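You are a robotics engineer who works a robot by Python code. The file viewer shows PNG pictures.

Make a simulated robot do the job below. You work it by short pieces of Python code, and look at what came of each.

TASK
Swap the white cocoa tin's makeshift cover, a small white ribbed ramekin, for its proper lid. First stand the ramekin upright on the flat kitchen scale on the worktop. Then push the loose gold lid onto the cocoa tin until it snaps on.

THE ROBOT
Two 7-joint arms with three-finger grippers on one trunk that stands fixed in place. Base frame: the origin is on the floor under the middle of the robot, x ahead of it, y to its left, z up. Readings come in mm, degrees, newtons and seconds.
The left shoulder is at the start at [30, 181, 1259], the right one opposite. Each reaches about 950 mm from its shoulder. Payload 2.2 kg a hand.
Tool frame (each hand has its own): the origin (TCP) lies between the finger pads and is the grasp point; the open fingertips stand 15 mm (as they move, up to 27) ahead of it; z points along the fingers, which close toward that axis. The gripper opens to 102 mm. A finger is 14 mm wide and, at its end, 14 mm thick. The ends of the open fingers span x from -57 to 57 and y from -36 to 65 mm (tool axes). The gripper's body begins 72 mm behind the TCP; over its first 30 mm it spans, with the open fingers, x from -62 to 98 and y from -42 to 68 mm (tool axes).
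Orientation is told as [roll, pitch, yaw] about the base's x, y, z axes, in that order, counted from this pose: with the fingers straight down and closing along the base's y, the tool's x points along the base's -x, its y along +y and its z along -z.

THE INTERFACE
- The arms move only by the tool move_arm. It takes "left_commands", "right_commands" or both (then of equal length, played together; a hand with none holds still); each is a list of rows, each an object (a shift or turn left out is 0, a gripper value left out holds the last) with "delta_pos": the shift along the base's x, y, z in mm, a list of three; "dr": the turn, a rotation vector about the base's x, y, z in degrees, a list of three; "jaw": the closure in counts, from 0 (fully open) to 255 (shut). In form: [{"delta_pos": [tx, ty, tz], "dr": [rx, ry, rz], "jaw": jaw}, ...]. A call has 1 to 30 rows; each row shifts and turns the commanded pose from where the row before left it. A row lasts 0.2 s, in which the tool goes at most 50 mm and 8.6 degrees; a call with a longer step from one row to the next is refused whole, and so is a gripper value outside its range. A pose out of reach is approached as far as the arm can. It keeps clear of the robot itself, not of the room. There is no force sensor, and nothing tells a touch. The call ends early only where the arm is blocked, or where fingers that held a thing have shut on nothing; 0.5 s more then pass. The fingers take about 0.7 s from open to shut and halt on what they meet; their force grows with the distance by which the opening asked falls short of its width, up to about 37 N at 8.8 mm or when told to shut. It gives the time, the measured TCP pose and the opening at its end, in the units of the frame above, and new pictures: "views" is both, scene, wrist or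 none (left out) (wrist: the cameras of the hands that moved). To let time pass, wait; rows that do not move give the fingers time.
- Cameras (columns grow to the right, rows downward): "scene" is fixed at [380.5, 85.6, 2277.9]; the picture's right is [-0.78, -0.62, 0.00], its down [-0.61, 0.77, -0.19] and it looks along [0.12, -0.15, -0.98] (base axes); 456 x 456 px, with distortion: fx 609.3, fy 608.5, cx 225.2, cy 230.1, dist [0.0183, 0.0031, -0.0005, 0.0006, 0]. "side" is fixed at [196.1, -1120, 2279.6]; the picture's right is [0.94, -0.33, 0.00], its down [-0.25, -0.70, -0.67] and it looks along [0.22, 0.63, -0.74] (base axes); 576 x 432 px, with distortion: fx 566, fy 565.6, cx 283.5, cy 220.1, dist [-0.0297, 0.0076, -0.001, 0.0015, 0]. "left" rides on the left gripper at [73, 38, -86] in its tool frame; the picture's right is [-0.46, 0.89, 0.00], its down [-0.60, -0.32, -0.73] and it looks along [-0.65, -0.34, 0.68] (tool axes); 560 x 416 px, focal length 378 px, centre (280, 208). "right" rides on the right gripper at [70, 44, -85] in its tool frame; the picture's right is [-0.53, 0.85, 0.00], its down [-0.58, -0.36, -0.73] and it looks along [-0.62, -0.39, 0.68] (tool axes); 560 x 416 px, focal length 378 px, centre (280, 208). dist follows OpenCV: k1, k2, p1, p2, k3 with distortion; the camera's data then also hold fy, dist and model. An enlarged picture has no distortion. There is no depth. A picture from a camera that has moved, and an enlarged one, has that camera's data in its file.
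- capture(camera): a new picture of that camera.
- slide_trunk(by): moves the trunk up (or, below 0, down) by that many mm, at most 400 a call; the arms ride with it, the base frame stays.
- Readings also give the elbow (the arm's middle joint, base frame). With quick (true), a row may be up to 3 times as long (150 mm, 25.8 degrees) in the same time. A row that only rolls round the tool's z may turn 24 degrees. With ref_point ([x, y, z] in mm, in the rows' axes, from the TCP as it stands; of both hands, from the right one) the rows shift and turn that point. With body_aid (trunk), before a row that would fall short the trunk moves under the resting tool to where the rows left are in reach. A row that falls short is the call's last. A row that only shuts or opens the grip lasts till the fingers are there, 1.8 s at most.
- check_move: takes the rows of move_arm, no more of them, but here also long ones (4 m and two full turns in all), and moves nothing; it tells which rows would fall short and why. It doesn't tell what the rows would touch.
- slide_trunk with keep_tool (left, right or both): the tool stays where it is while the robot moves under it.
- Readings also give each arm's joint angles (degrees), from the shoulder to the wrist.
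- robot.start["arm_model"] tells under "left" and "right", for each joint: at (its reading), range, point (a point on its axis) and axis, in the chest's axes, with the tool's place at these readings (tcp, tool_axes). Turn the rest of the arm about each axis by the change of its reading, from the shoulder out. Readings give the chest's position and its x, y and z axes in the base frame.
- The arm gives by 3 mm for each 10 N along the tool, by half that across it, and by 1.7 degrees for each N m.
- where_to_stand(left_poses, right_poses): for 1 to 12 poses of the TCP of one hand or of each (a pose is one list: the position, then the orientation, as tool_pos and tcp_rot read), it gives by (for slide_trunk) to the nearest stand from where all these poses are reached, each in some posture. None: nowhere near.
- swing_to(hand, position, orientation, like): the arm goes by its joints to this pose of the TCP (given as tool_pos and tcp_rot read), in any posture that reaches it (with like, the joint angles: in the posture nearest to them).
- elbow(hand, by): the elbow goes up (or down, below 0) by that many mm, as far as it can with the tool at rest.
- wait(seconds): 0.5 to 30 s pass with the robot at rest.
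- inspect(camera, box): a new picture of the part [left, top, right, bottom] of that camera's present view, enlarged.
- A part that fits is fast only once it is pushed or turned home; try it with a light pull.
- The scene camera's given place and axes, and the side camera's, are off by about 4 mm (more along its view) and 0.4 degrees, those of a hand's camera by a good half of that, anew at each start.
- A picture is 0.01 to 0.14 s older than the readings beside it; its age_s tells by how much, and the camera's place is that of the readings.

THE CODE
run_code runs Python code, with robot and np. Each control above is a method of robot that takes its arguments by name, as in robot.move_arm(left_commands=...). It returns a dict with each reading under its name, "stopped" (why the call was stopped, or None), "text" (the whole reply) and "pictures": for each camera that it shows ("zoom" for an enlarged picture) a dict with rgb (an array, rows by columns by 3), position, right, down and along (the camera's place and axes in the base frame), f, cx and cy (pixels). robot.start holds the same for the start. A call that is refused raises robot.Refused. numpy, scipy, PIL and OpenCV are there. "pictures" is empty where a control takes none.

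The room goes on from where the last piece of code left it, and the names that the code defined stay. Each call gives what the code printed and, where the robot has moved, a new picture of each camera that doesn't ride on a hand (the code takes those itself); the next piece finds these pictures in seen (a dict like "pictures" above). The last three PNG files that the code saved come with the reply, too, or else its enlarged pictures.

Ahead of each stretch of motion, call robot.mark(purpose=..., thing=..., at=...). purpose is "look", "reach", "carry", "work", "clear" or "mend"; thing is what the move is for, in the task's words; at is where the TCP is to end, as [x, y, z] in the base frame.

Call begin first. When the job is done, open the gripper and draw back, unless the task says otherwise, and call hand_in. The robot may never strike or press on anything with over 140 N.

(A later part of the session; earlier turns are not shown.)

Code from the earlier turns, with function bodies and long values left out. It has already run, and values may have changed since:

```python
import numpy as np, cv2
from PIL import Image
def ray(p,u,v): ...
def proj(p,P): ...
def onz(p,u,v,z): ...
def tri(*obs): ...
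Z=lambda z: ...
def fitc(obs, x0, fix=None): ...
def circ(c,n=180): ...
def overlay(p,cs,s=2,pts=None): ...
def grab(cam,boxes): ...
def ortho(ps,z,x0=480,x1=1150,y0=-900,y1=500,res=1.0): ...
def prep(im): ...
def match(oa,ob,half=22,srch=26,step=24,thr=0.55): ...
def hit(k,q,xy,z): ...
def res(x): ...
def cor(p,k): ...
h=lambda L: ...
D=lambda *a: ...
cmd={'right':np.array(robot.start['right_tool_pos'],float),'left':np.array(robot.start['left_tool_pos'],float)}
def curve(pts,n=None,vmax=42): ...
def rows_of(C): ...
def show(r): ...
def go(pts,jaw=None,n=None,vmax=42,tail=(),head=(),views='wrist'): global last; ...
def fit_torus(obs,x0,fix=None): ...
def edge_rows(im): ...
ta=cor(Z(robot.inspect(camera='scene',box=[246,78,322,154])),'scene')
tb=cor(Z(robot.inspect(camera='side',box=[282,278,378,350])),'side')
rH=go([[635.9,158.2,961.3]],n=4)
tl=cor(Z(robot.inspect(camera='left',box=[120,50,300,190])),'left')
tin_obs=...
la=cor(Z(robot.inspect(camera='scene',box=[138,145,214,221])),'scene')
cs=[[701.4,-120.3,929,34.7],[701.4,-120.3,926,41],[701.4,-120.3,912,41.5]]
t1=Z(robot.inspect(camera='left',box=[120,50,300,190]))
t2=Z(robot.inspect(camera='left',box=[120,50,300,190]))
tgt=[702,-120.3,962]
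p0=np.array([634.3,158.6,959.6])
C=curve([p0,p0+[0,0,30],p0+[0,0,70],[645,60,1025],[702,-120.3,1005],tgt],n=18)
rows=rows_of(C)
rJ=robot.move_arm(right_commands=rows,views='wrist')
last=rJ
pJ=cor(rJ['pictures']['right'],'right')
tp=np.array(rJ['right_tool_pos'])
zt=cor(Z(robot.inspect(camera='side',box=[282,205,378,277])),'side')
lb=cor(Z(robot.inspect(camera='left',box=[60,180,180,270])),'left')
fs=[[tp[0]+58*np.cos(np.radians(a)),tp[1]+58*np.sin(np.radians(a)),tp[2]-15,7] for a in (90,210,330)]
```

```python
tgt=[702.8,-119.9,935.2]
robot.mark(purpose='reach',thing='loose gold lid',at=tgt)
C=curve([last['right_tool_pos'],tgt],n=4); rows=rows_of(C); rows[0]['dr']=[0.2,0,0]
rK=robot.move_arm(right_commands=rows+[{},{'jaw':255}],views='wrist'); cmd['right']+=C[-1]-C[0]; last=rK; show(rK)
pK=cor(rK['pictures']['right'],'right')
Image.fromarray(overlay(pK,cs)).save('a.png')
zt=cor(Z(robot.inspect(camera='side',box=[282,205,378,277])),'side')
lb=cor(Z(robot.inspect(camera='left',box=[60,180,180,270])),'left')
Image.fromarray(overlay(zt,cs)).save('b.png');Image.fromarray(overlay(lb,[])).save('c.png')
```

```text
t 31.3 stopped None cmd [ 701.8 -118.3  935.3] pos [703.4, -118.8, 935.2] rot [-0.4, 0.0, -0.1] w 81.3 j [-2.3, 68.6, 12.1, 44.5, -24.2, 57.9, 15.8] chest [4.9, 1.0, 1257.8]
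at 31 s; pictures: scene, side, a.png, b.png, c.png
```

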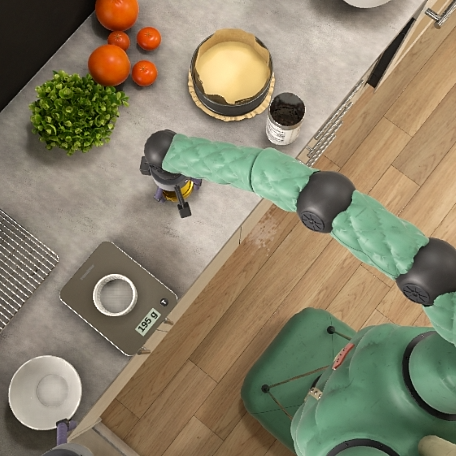

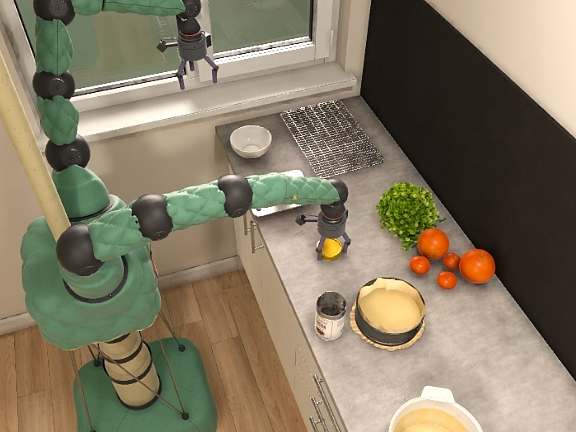

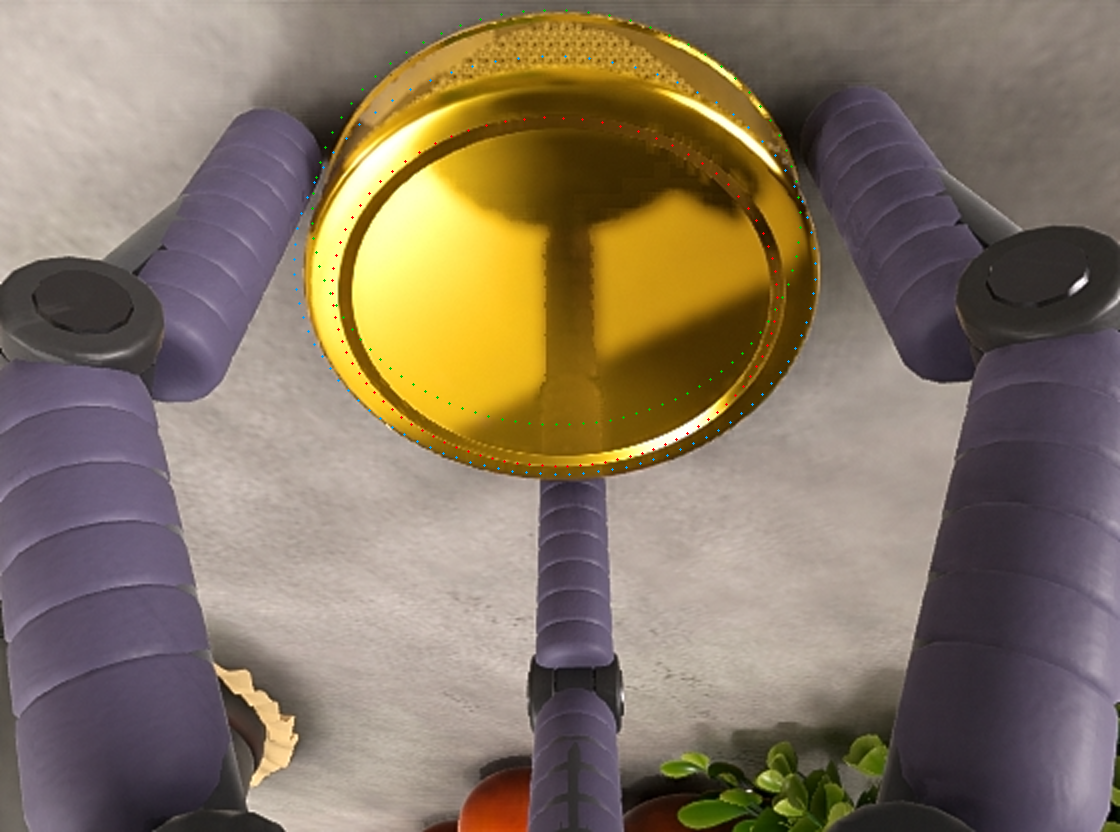

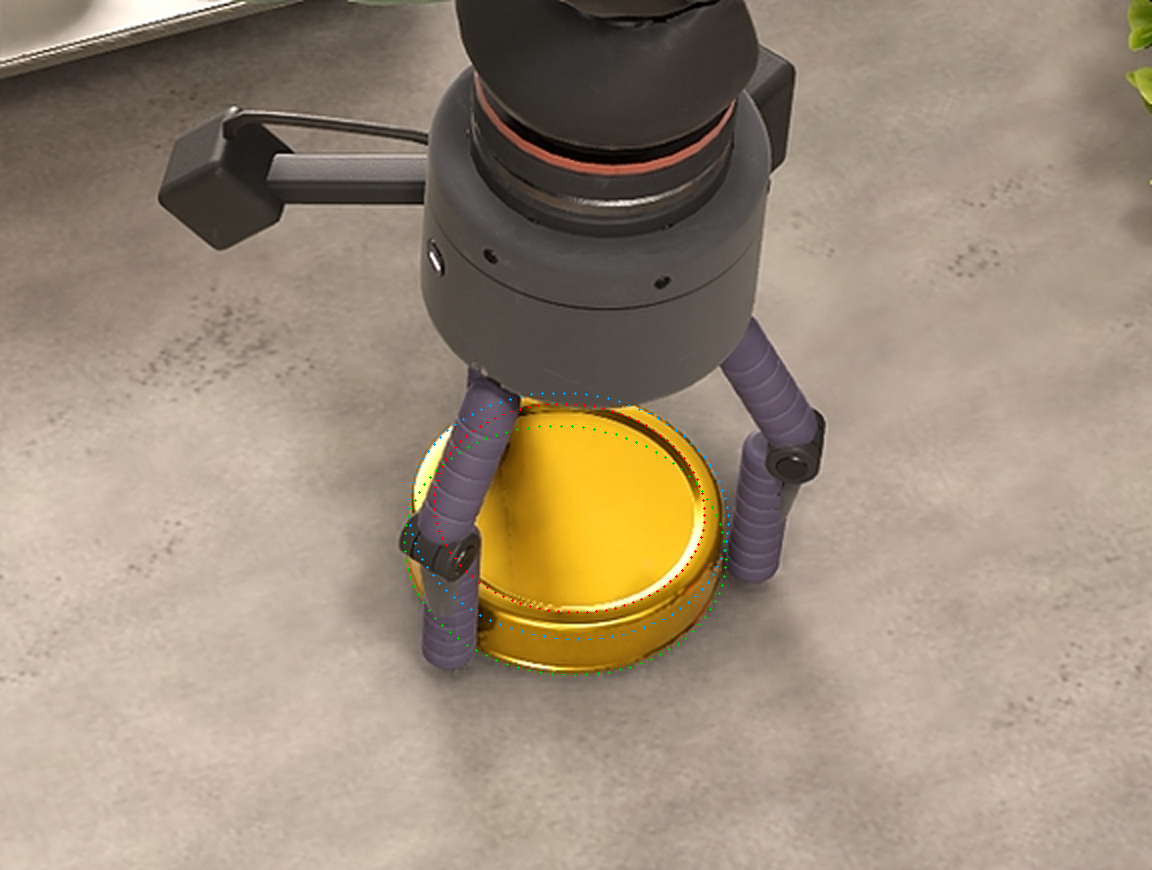

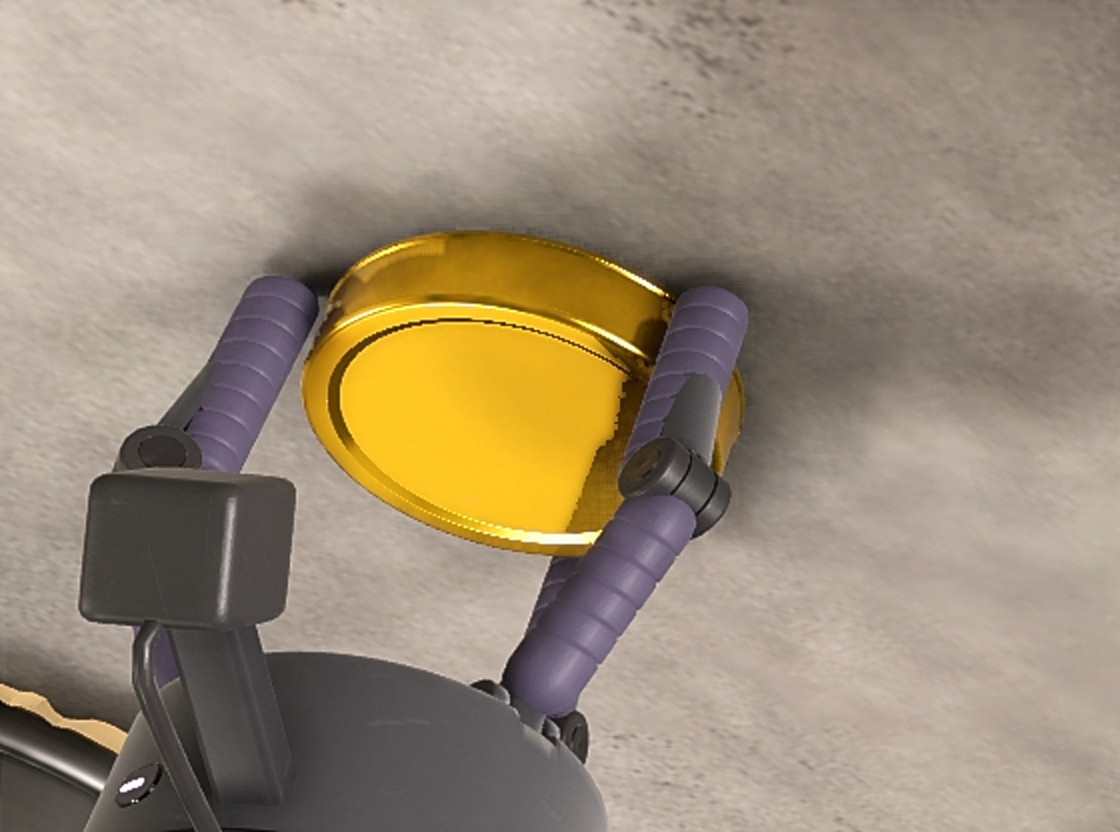

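```python
tgt=[592,-378.7,1071]
p0=np.array([703,-119.3,935.2])
C=curve([p0,p0+[-5,-8,90],[640,-260,1098],[592,-378.7,1095],tgt],n=20)
print(C.round(0).tolist()); rows=rows_of(C); print(robot.check_move(right_commands=rows)['text'])
robot.mark(purpose='carry',thing='loose gold lid',at=tgt)
rL=robot.move_arm(right_commands=rows,views='wrist'); cmd['right']=C[-1].copy(); last=rL; show(rL)
pL=cor(rL['pictures']['right'],'right')
zb=rL['right_tool_pos'][2]-24.2
def lidcs(x,y,zb): return [[x,y,zb+18,34.7],[x,y,zb+1,41],[591.5,-378.7,1037.1,38.9],[591,-378.4,912.5,39.6]]
Image.fromarray(overlay(pL,lidcs(591.5,-378.7,zb))).save('a.png')
ztL=cor(Z(robot.inspect(camera='side',box=[282,272,378,344])),'side')
zsL=cor(Z(robot.inspect(camera='scene',box=[246,74,322,150])),'scene')
Image.fromarray(overlay(ztL,lidcs(591.5,-378.7,zb))).save('b.png');Image.fromarray(overlay(zsL,lidcs(591.5,-378.7,zb))).save('c.png')
```

```text
[[703.0, -119.0, 935.0], [703.0, -120.0, 938.0], [702.0, -120.0, 946.0], [701.0, -122.0, 958.0], [699.0, -126.0, 973.0], [697.0, -132.0, 992.0], [692.0, -142.0, 1011.0], [686.0, -155.0, 1031.0], [678.0, -173.0, 1048.0], [668.0, -195.0, 1062.0], [658.0, -218.0, 1074.0], [648.0, -243.0, 1084.0], [638.0, -267.0, 1091.0], [628.0, -291.0, 1095.0], [618.0, -314.0, 1097.0], [610.0, -334.0, 1096.0], [603.0, -352.0, 1093.0], [597.0, -367.0, 1088.0], [593.0, -376.0, 1081.0], [592.0, -379.0, 1074.0], [592.0, -379.0, 1071.0]]
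every row is in reach
t 36.2 stopped None cmd [ 592.  -378.7 1071. ] pos [590.5, -378.7, 1070.1] rot [-0.3, -0.1, 0.1] w 81.3 j [16.9, 32.1, 17.0, 71.7, -23.7, 55.2, -4.0] chest [2.9, -0.8, 1257.8]
at 36 s; pictures: scene, side, a.png, b.png, c.png
```

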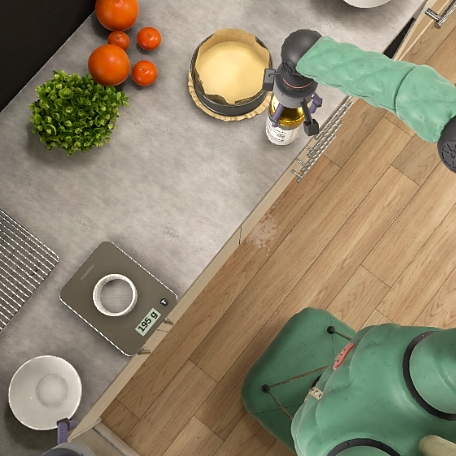

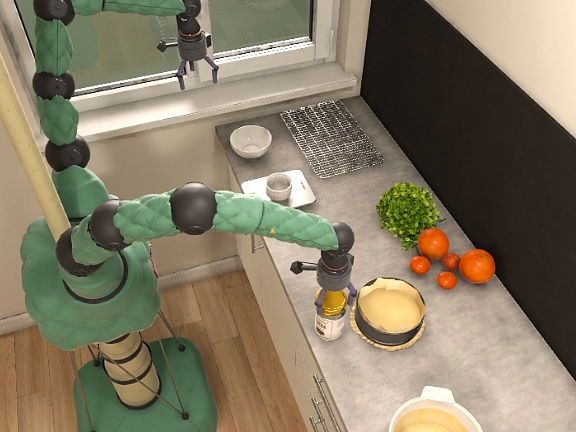

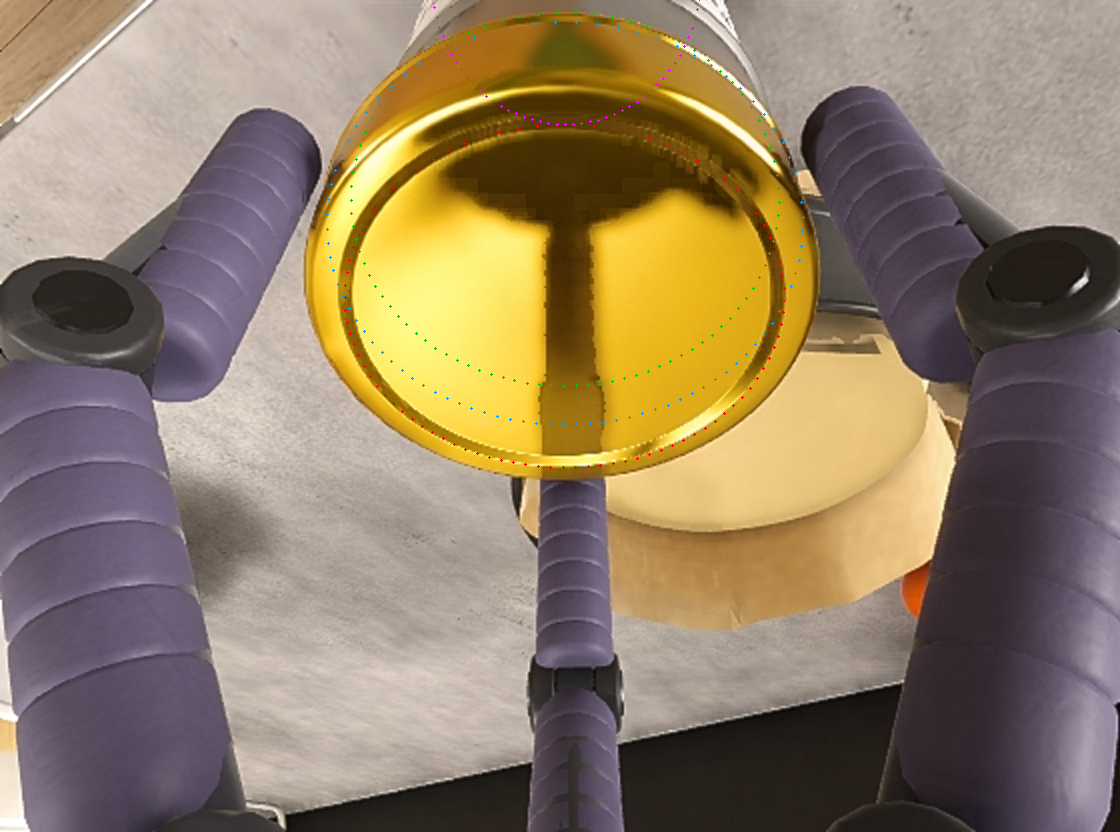

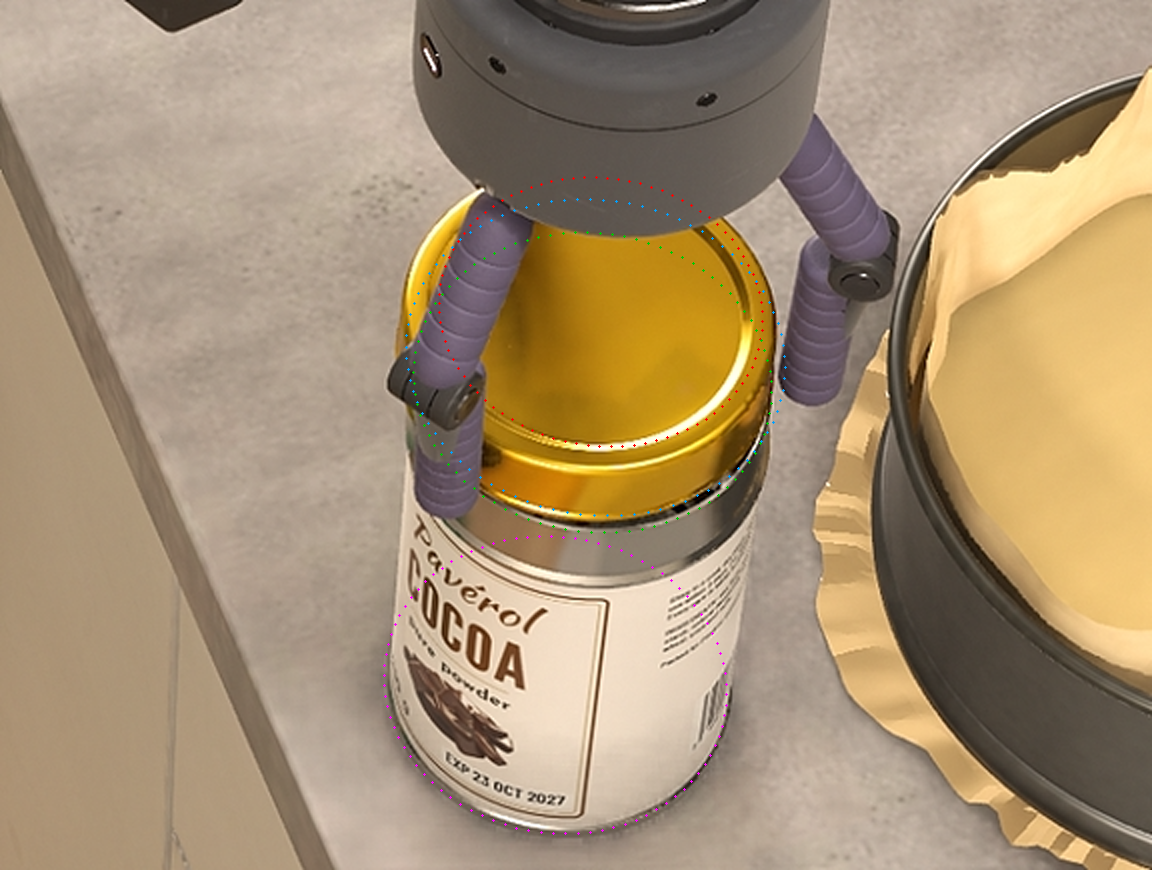

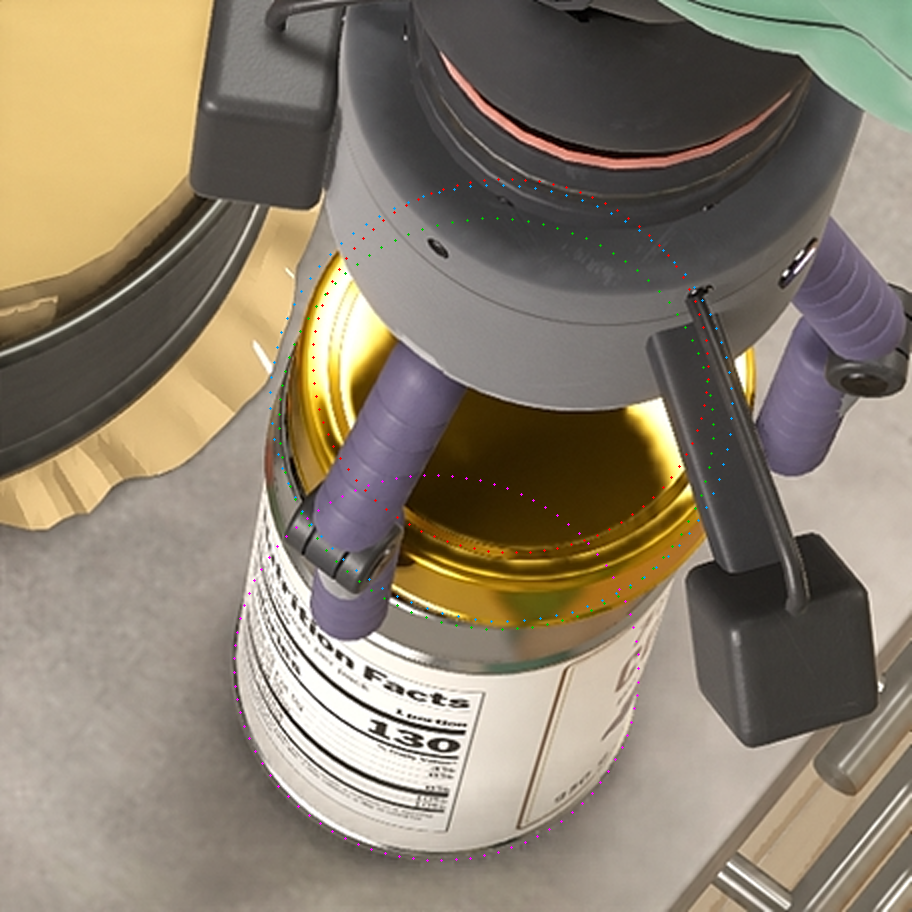

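```python
zr=cor(Z(robot.inspect(camera='right',box=[140,0,420,130])),'right')
Image.fromarray(overlay(zr,[],2)).save('a.png')
a=overlay(ztL,[],4)[350:1250,740:1640]; b=overlay(zsL,[],4)[450:1400,480:1560]
Image.fromarray(a).save('b.png');Image.fromarray(b).save('c.png')
print(zr['rgb'].shape,zr['cx'],zr['cy'],zr['f'])
```

```text
(416, 560, 3) 280.0 416.0 756.0
at 36 s; pictures: a.png, b.png, c.png
```

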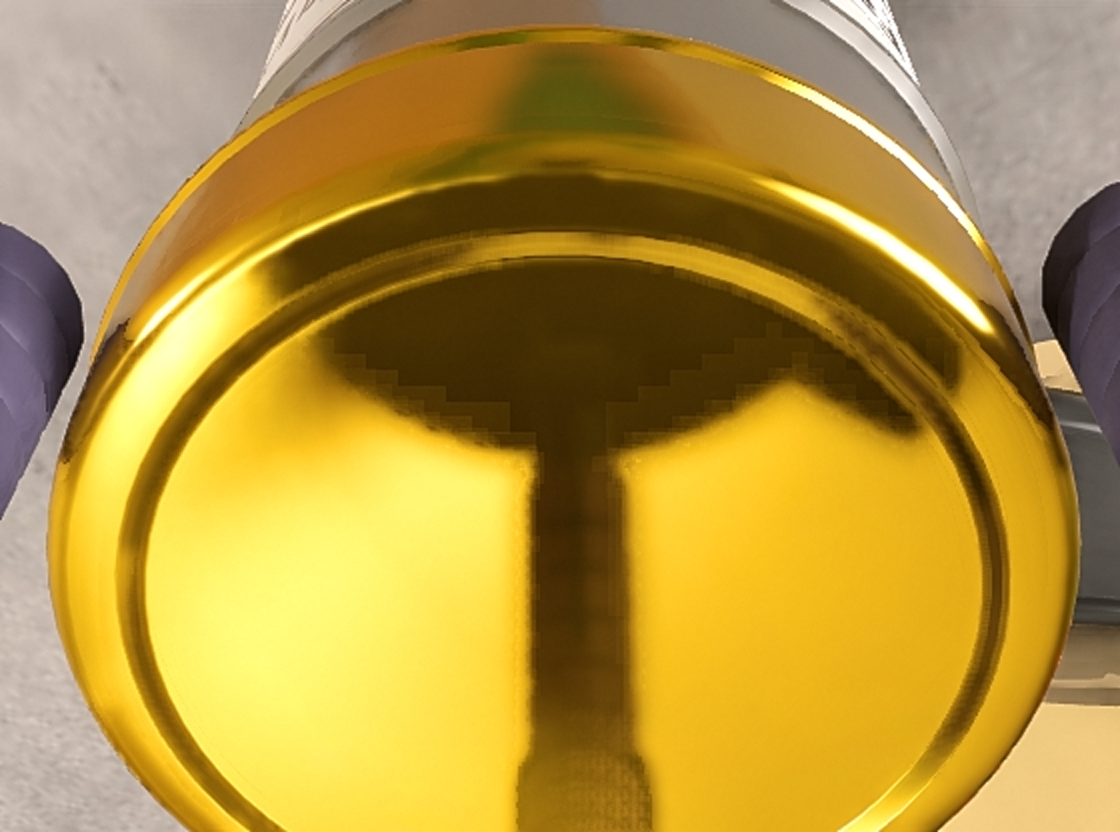

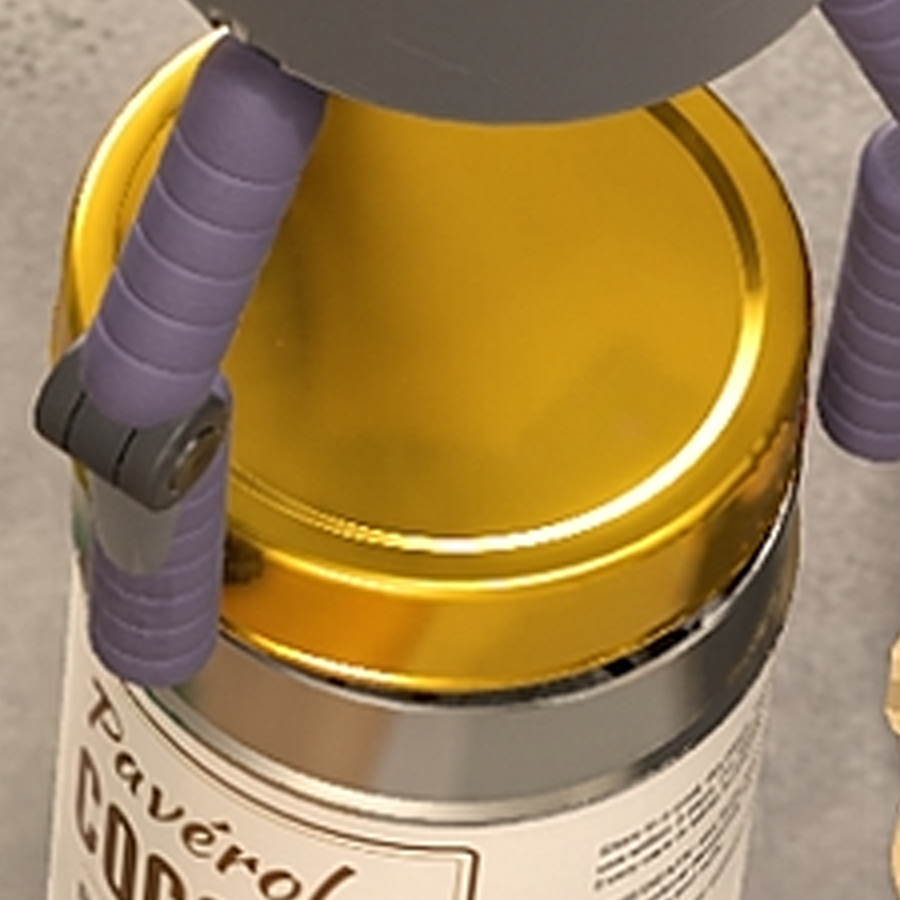

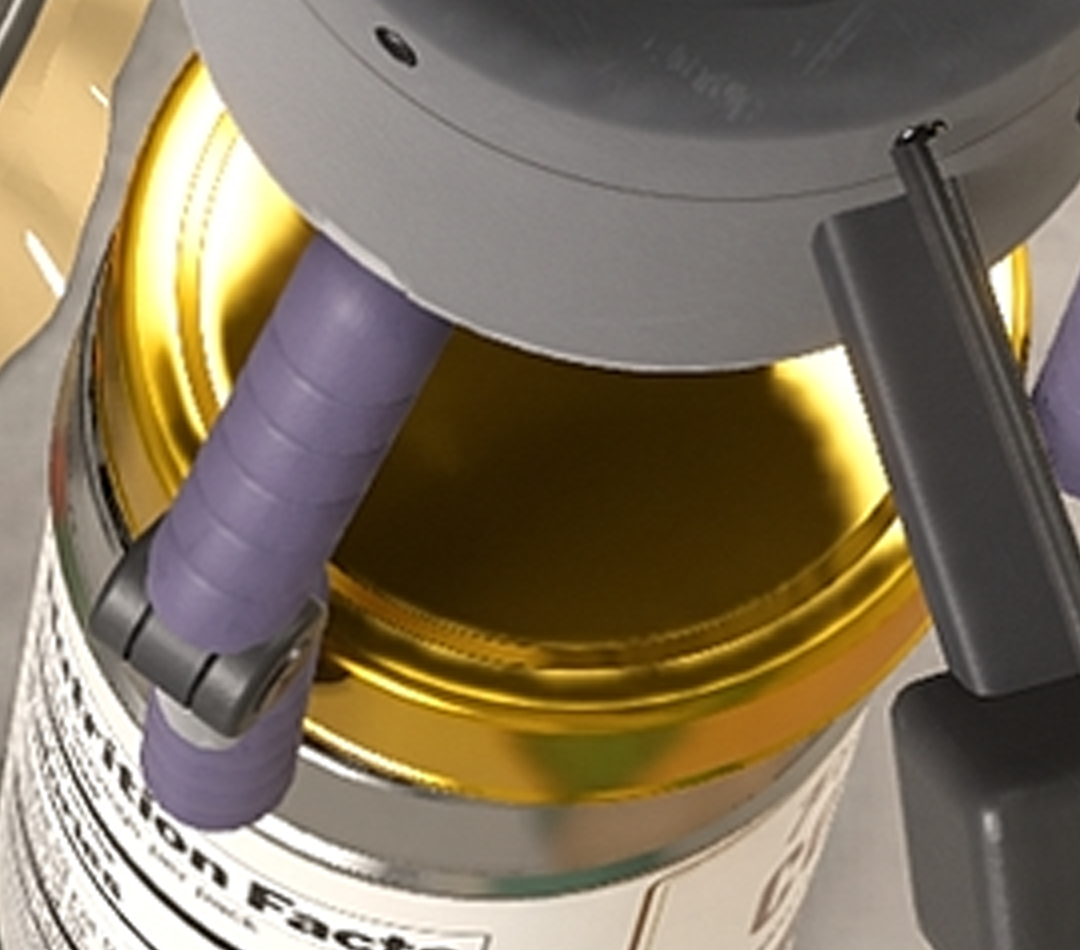

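```python
q4=lambda L,ox,oy:[((u+ox+.5)/4-.5,(v+oy+.5)/4-.5) for u,v in L]
lid_side=q4([(52,370),(225,631),(300,668),(380,688),(460,693),(550,680),(640,647),(720,593),(775,530),(800,460)],740,350)
lid_scene=q4([(97,350),(102,440),(130,530),(310,728),(400,772),(500,797),(600,801),(700,786),(800,745),(880,686),(925,635)],480,450)
print('lid',fitc([(ztL,lid_side),(zsL,lid_scene)],[589,-378,1047,41]))
print('tin rim',fitc(tin_obs,[591,-378,1036,39]))
lid_hand=h([(100,325),(140,240),(215,150),(330,78),(450,38),(565,26),(680,38),(790,72),(900,140),(985,240),(1030,335)])
print('lid hand',fitc([(zr,lid_hand)],[589,-378,1047,41],{3:41}),fitc([(zr,lid_hand)],[589,-378,1047,41],{2:1047}))
# tin silhouette in the hand camera -> lateral position of its axis
ns=[]
for a,b in [((286,0),(252,103)),((885,0),(922,92))]:
    u,v=h([b])[0];o,d=ray(zr,u,v);ns.append(np.arctan2(d[1],d[0]))
    u,v=h([a])[0];o,d=ray(zr,u,v);print(np.degrees(np.arctan2(d[1],d[0])),np.degrees(ns[-1]))
m=np.mean(ns);dist=39.5/np.sin(abs(ns[1]-ns[0])/2);print('tin hand',o[:2]+dist*np.array([np.cos(m),np.sin(m)]))
```

```text
lid (array([ 588.4, -379.7, 1048. ,   41.1]), np.float64(0.19))
tin rim (array([ 591.5, -378.7, 1037.1,   38.9]), np.float64(0.23))
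lid hand (array([ 590.1, -378.3, 1047.4,   41. ]), np.float64(0.08)) (array([ 590.4, -378.5, 1047. ,   41.2]), np.float64(0.08))
-60.002210377159955 -59.753608464247876
-2.237670393421136 -2.142525545533986
tin hand [ 594.02165447 -377.98124677]
at 36 s; pictures: none, as the robot has not moved
```

```python
def step(ds,views='wrist'):
    global last
    rows=[d if isinstance(d,dict) else D(*map(float,d)) for d in ds]
    r=robot.move_arm(right_commands=rows,views=views)
    cmd['right']+=np.sum([w.get('delta_pos',[0,0,0]) for w in rows],0); last=r; show(r); return r
def looks(zb):
    global zt_,zs_,zr_
    zt_=cor(Z(robot.inspect(camera='side',box=[282,272,378,344])),'side')
    zs_=cor(Z(robot.inspect(camera='scene',box=[246,74,322,150])),'scene')
    zr_=cor(Z(robot.inspect(camera='right',box=[140,0,420,130])),'right')
    c=[[591.5,-378.7,zb+1,41.1],[591,-378.4,912.5,39.6]]
    Image.fromarray(overlay(zr_,[],2)).save('a.png')
    Image.fromarray(overlay(zt_,c,3)[250:1290,500:1300]).save('b.png');Image.fromarray(overlay(zs_,c,3)[350:1330,300:1200]).save('c.png')
robot.mark(purpose='carry',thing='loose gold lid',at=[594,-378,1062])
rM=step([(1.6,0.4,-2),(1.5,0.4,-4),(0.2,0,-2)])
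looks(1039)
```

```text
t 37.2 stopped None cmd [ 595.3 -377.9 1063. ] pos [595.1, -375.8, 1064.4] rot [-0.3, -0.1, 0.0] w 81.3 j [16.8, 33.1, 17.2, 71.1, -23.9, 54.8, -3.6] chest [2.9, -0.8, 1257.8]
at 37 s; pictures: scene, side, a.png, b.png, c.png
```

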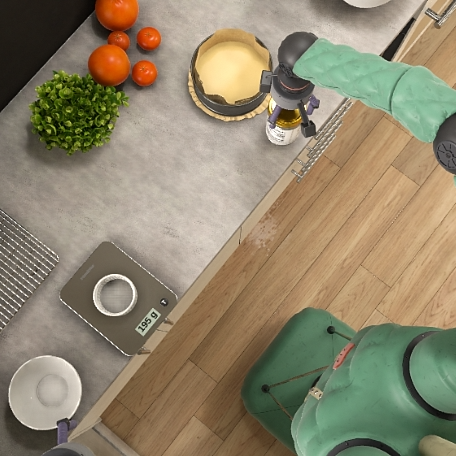

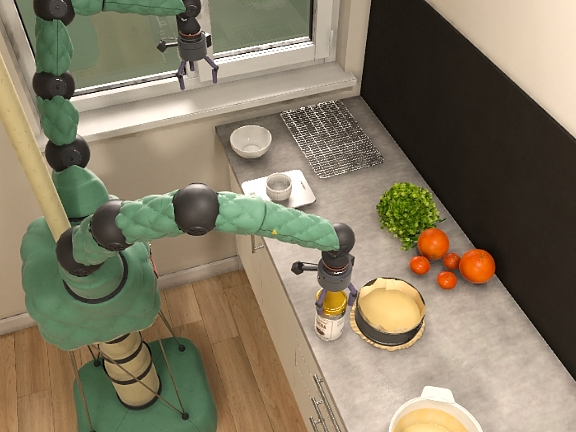

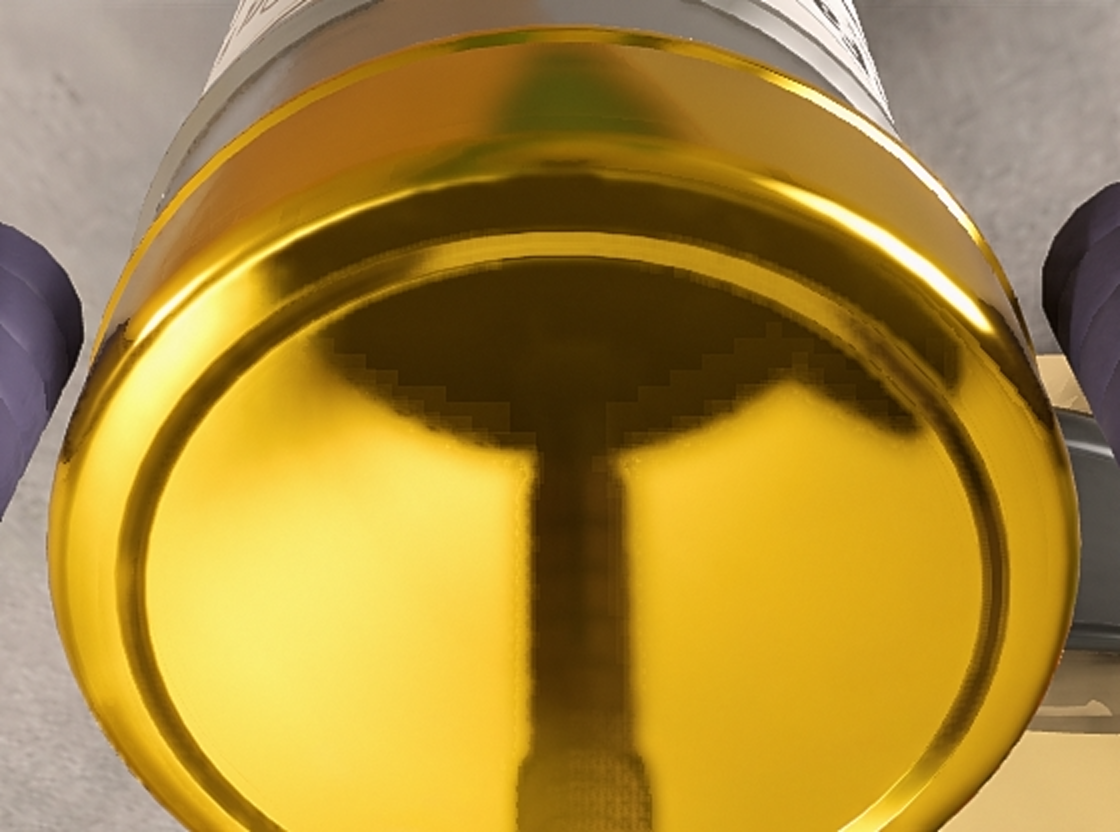

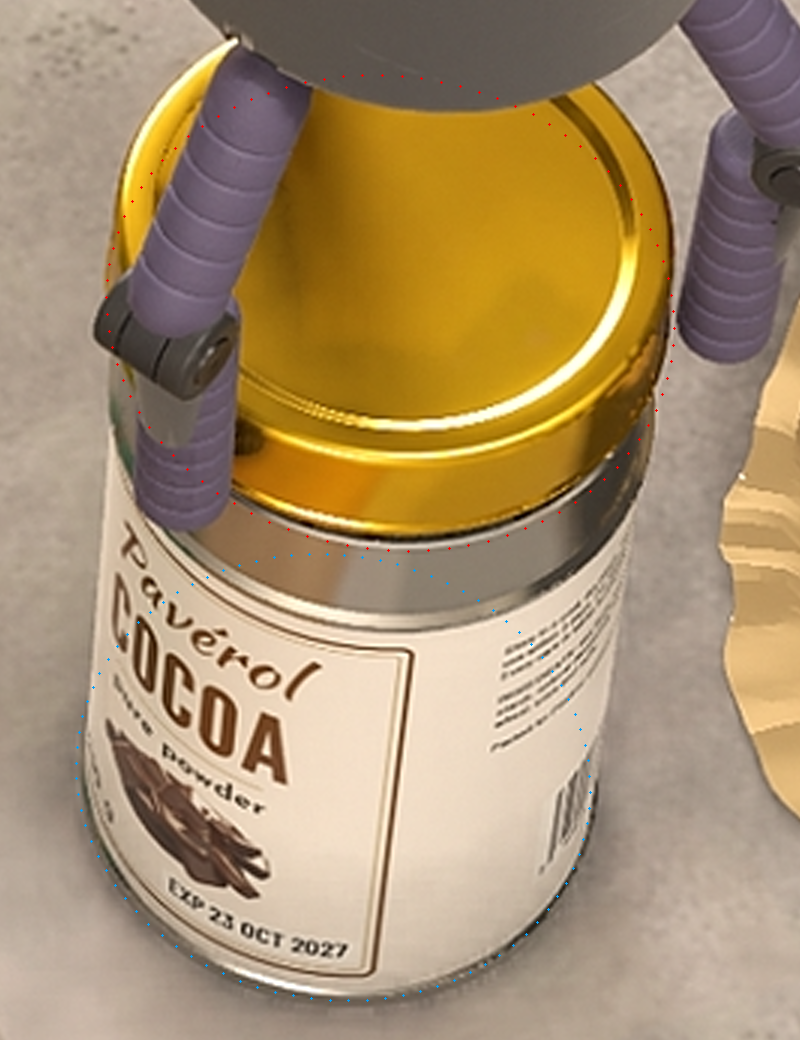

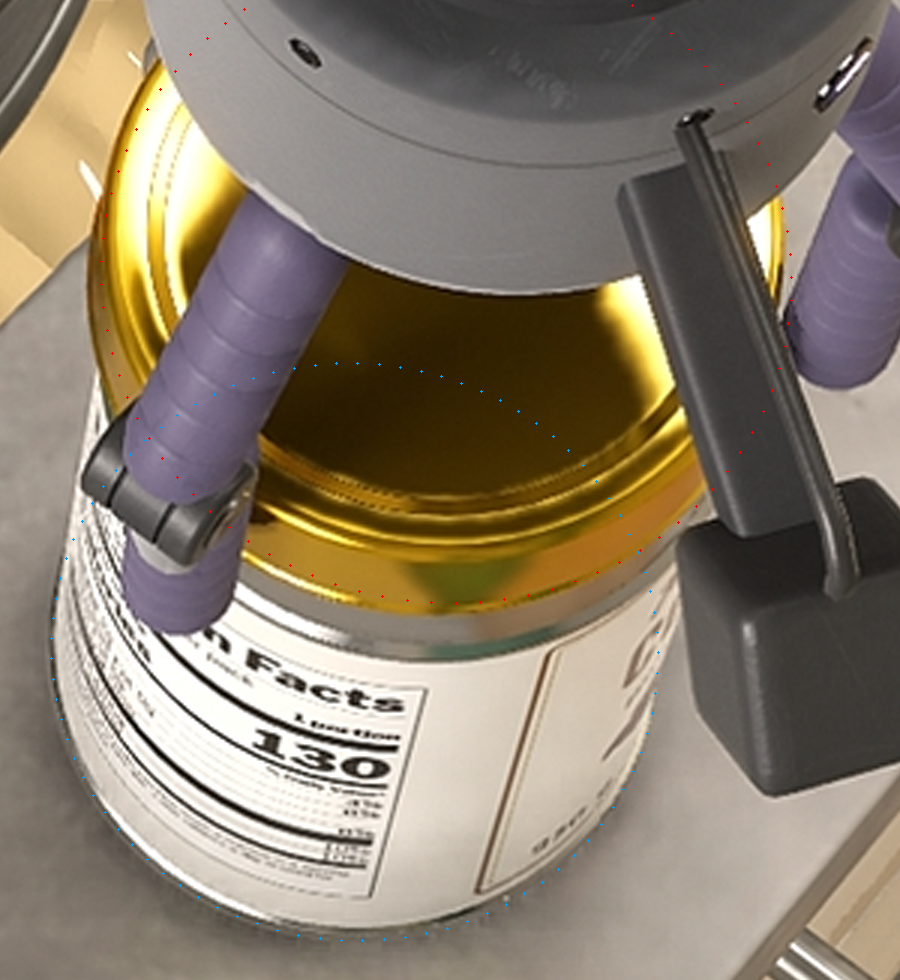

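```python
q3=lambda L,ox,oy:[((u+ox+.5)/3-.5,(v+oy+.5)/3-.5) for u,v in L]
print(fitc([(zt_,q3([(107,290),(235,491),(300,521),(400,538),(480,529),(550,503),(615,452),(655,385)],500,250)),(zs_,q3([(87,285),(97,365),(245,557),(320,595),(430,615),(540,602),(630,562),(700,497)],300,350))],[591,-378,1040,41]))
last=robot.wait(seconds=0.5); show(last)
looks(1041)
```

```text
(array([ 591.9, -376.4, 1039.6,   40.9]), np.float64(0.22))
t 37.7 stopped None cmd [ 595.3 -377.9 1063. ] pos [595.1, -375.9, 1064.2] rot [-0.3, -0.1, 0.0] w 81.3 j [16.8, 33.1, 17.2, 71.1, -23.9, 54.7, -3.6] chest [2.9, -0.8, 1257.8]
at 38 s; pictures: scene, side, a.png, b.png, c.png
```

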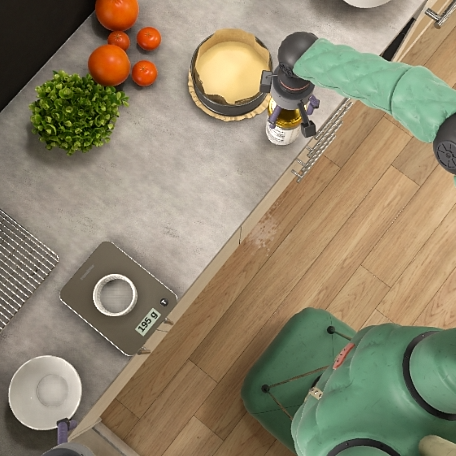

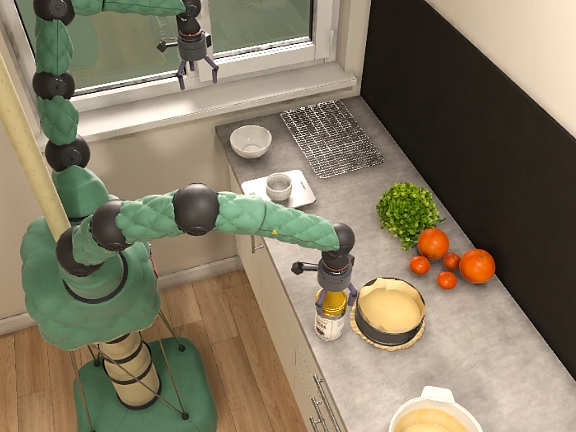

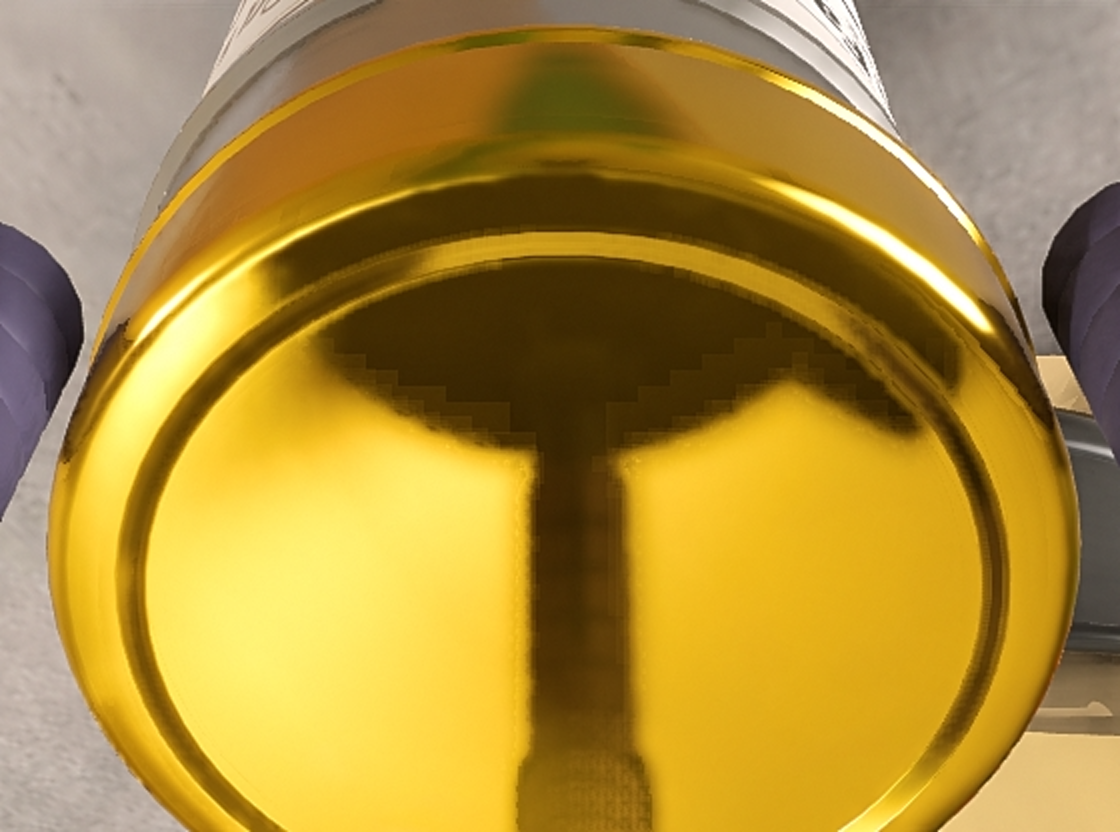

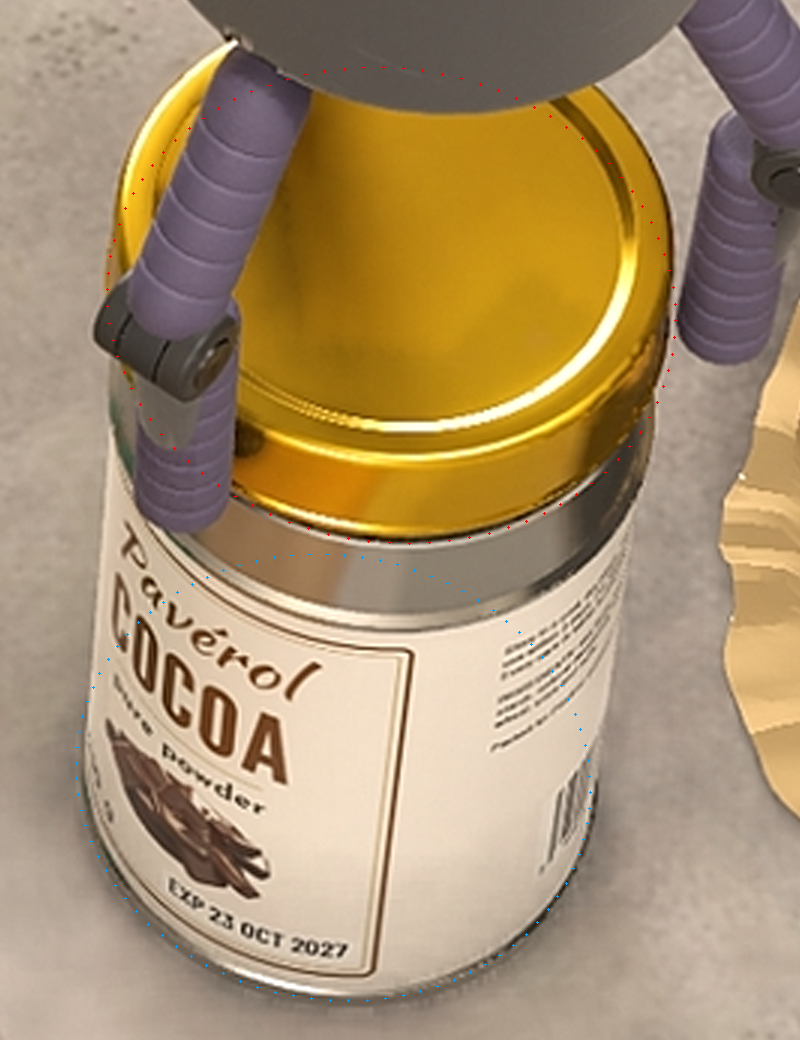

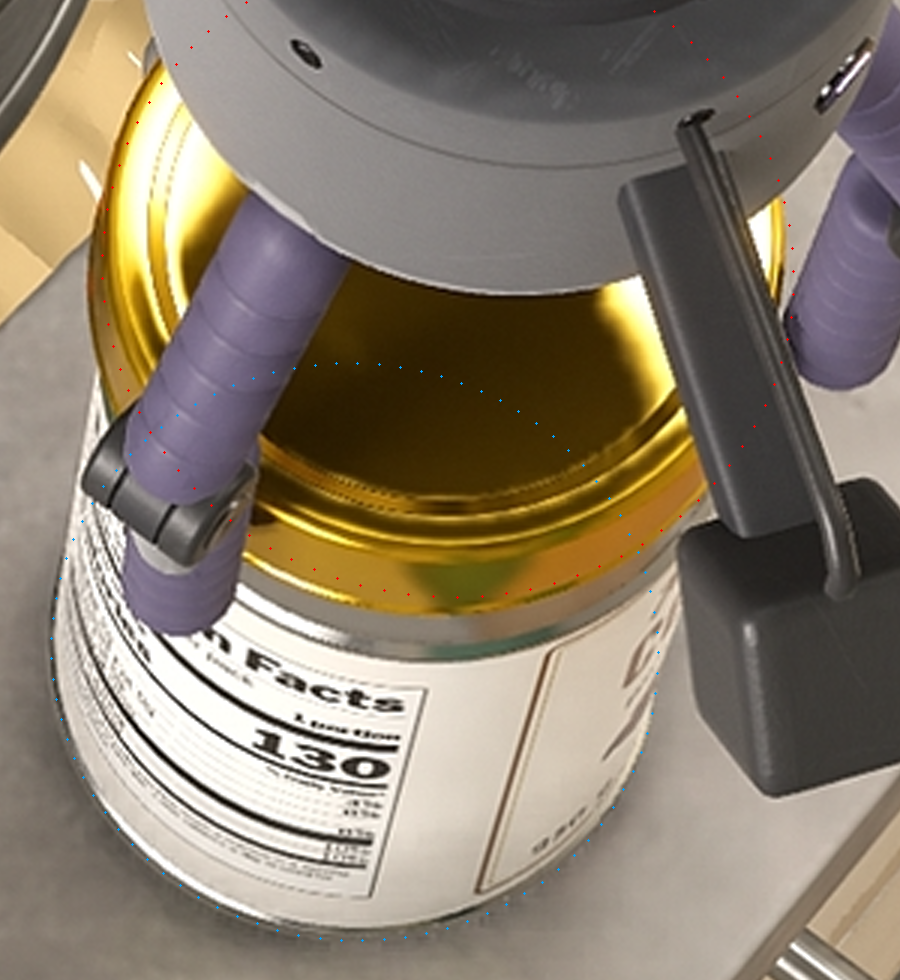

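```python
ref_t,ref_s=zt_,zs_; ref_lid=np.array([591.9,-376.5,1039.3])
def shift(a,b,box,s=40):
    l,t,r,bt=box
    ga=cv2.cvtColor(np.ascontiguousarray(a['rgb']),cv2.COLOR_RGB2GRAY).astype(np.float32);gb=cv2.cvtColor(np.ascontiguousarray(b['rgb']),cv2.COLOR_RGB2GRAY).astype(np.float32)
    gb=cv2.copyMakeBorder(gb,s,s,s,s,cv2.BORDER_REPLICATE)
    R=cv2.matchTemplate(gb[t:bt+2*s,l:r+2*s],ga[t:bt,l:r],cv2.TM_CCOEFF_NORMED)
    _,mx,_,(j,i)=cv2.minMaxLoc(R)
    di=0.5*(R[i-1,j]-R[i+1,j])/(R[i-1,j]-2*mx+R[i+1,j]); dj=0.5*(R[i,j-1]-R[i,j+1])/(R[i,j-1]-2*mx+R[i,j+1])
    return np.array([j+dj-s,i+di-s]),mx
def track():
    P=ref_lid+[0,0,15]
    d1,m1=shift(ref_t,zt_,(250,140,378,240),60);d2,m2=shift(ref_s,zs_,(195,255,305,305),60)
    u1=proj(ref_t,P)[0]+d1;u2=proj(ref_s,P)[0]+d2
    X,e=tri((zt_,*u1),(zs_,*u2));print('lid edge centre',X-[0,0,15],e,round(m1,2),round(m2,2))
robot.mark(purpose='carry',thing='loose gold lid',at=[594.7,-378,1063])
rN=step([(-0.3,-1.3,0)])
looks(1038.5);track()
```

```text
t 38.2 stopped None cmd [ 595.  -379.2 1063. ] pos [593.2, -377.2, 1063.4] rot [-0.3, -0.2, 0.1] w 81.3 j [16.9, 33.0, 17.1, 71.1, -23.9, 54.8, -3.8] chest [2.9, -0.8, 1257.8]
lid edge centre [ 591.7 -377.8 1039.8] [np.float64(0.1), np.float64(0.1)] 0.99 0.96
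at 38 s; pictures: scene, side, a.png, b.png, c.png
```

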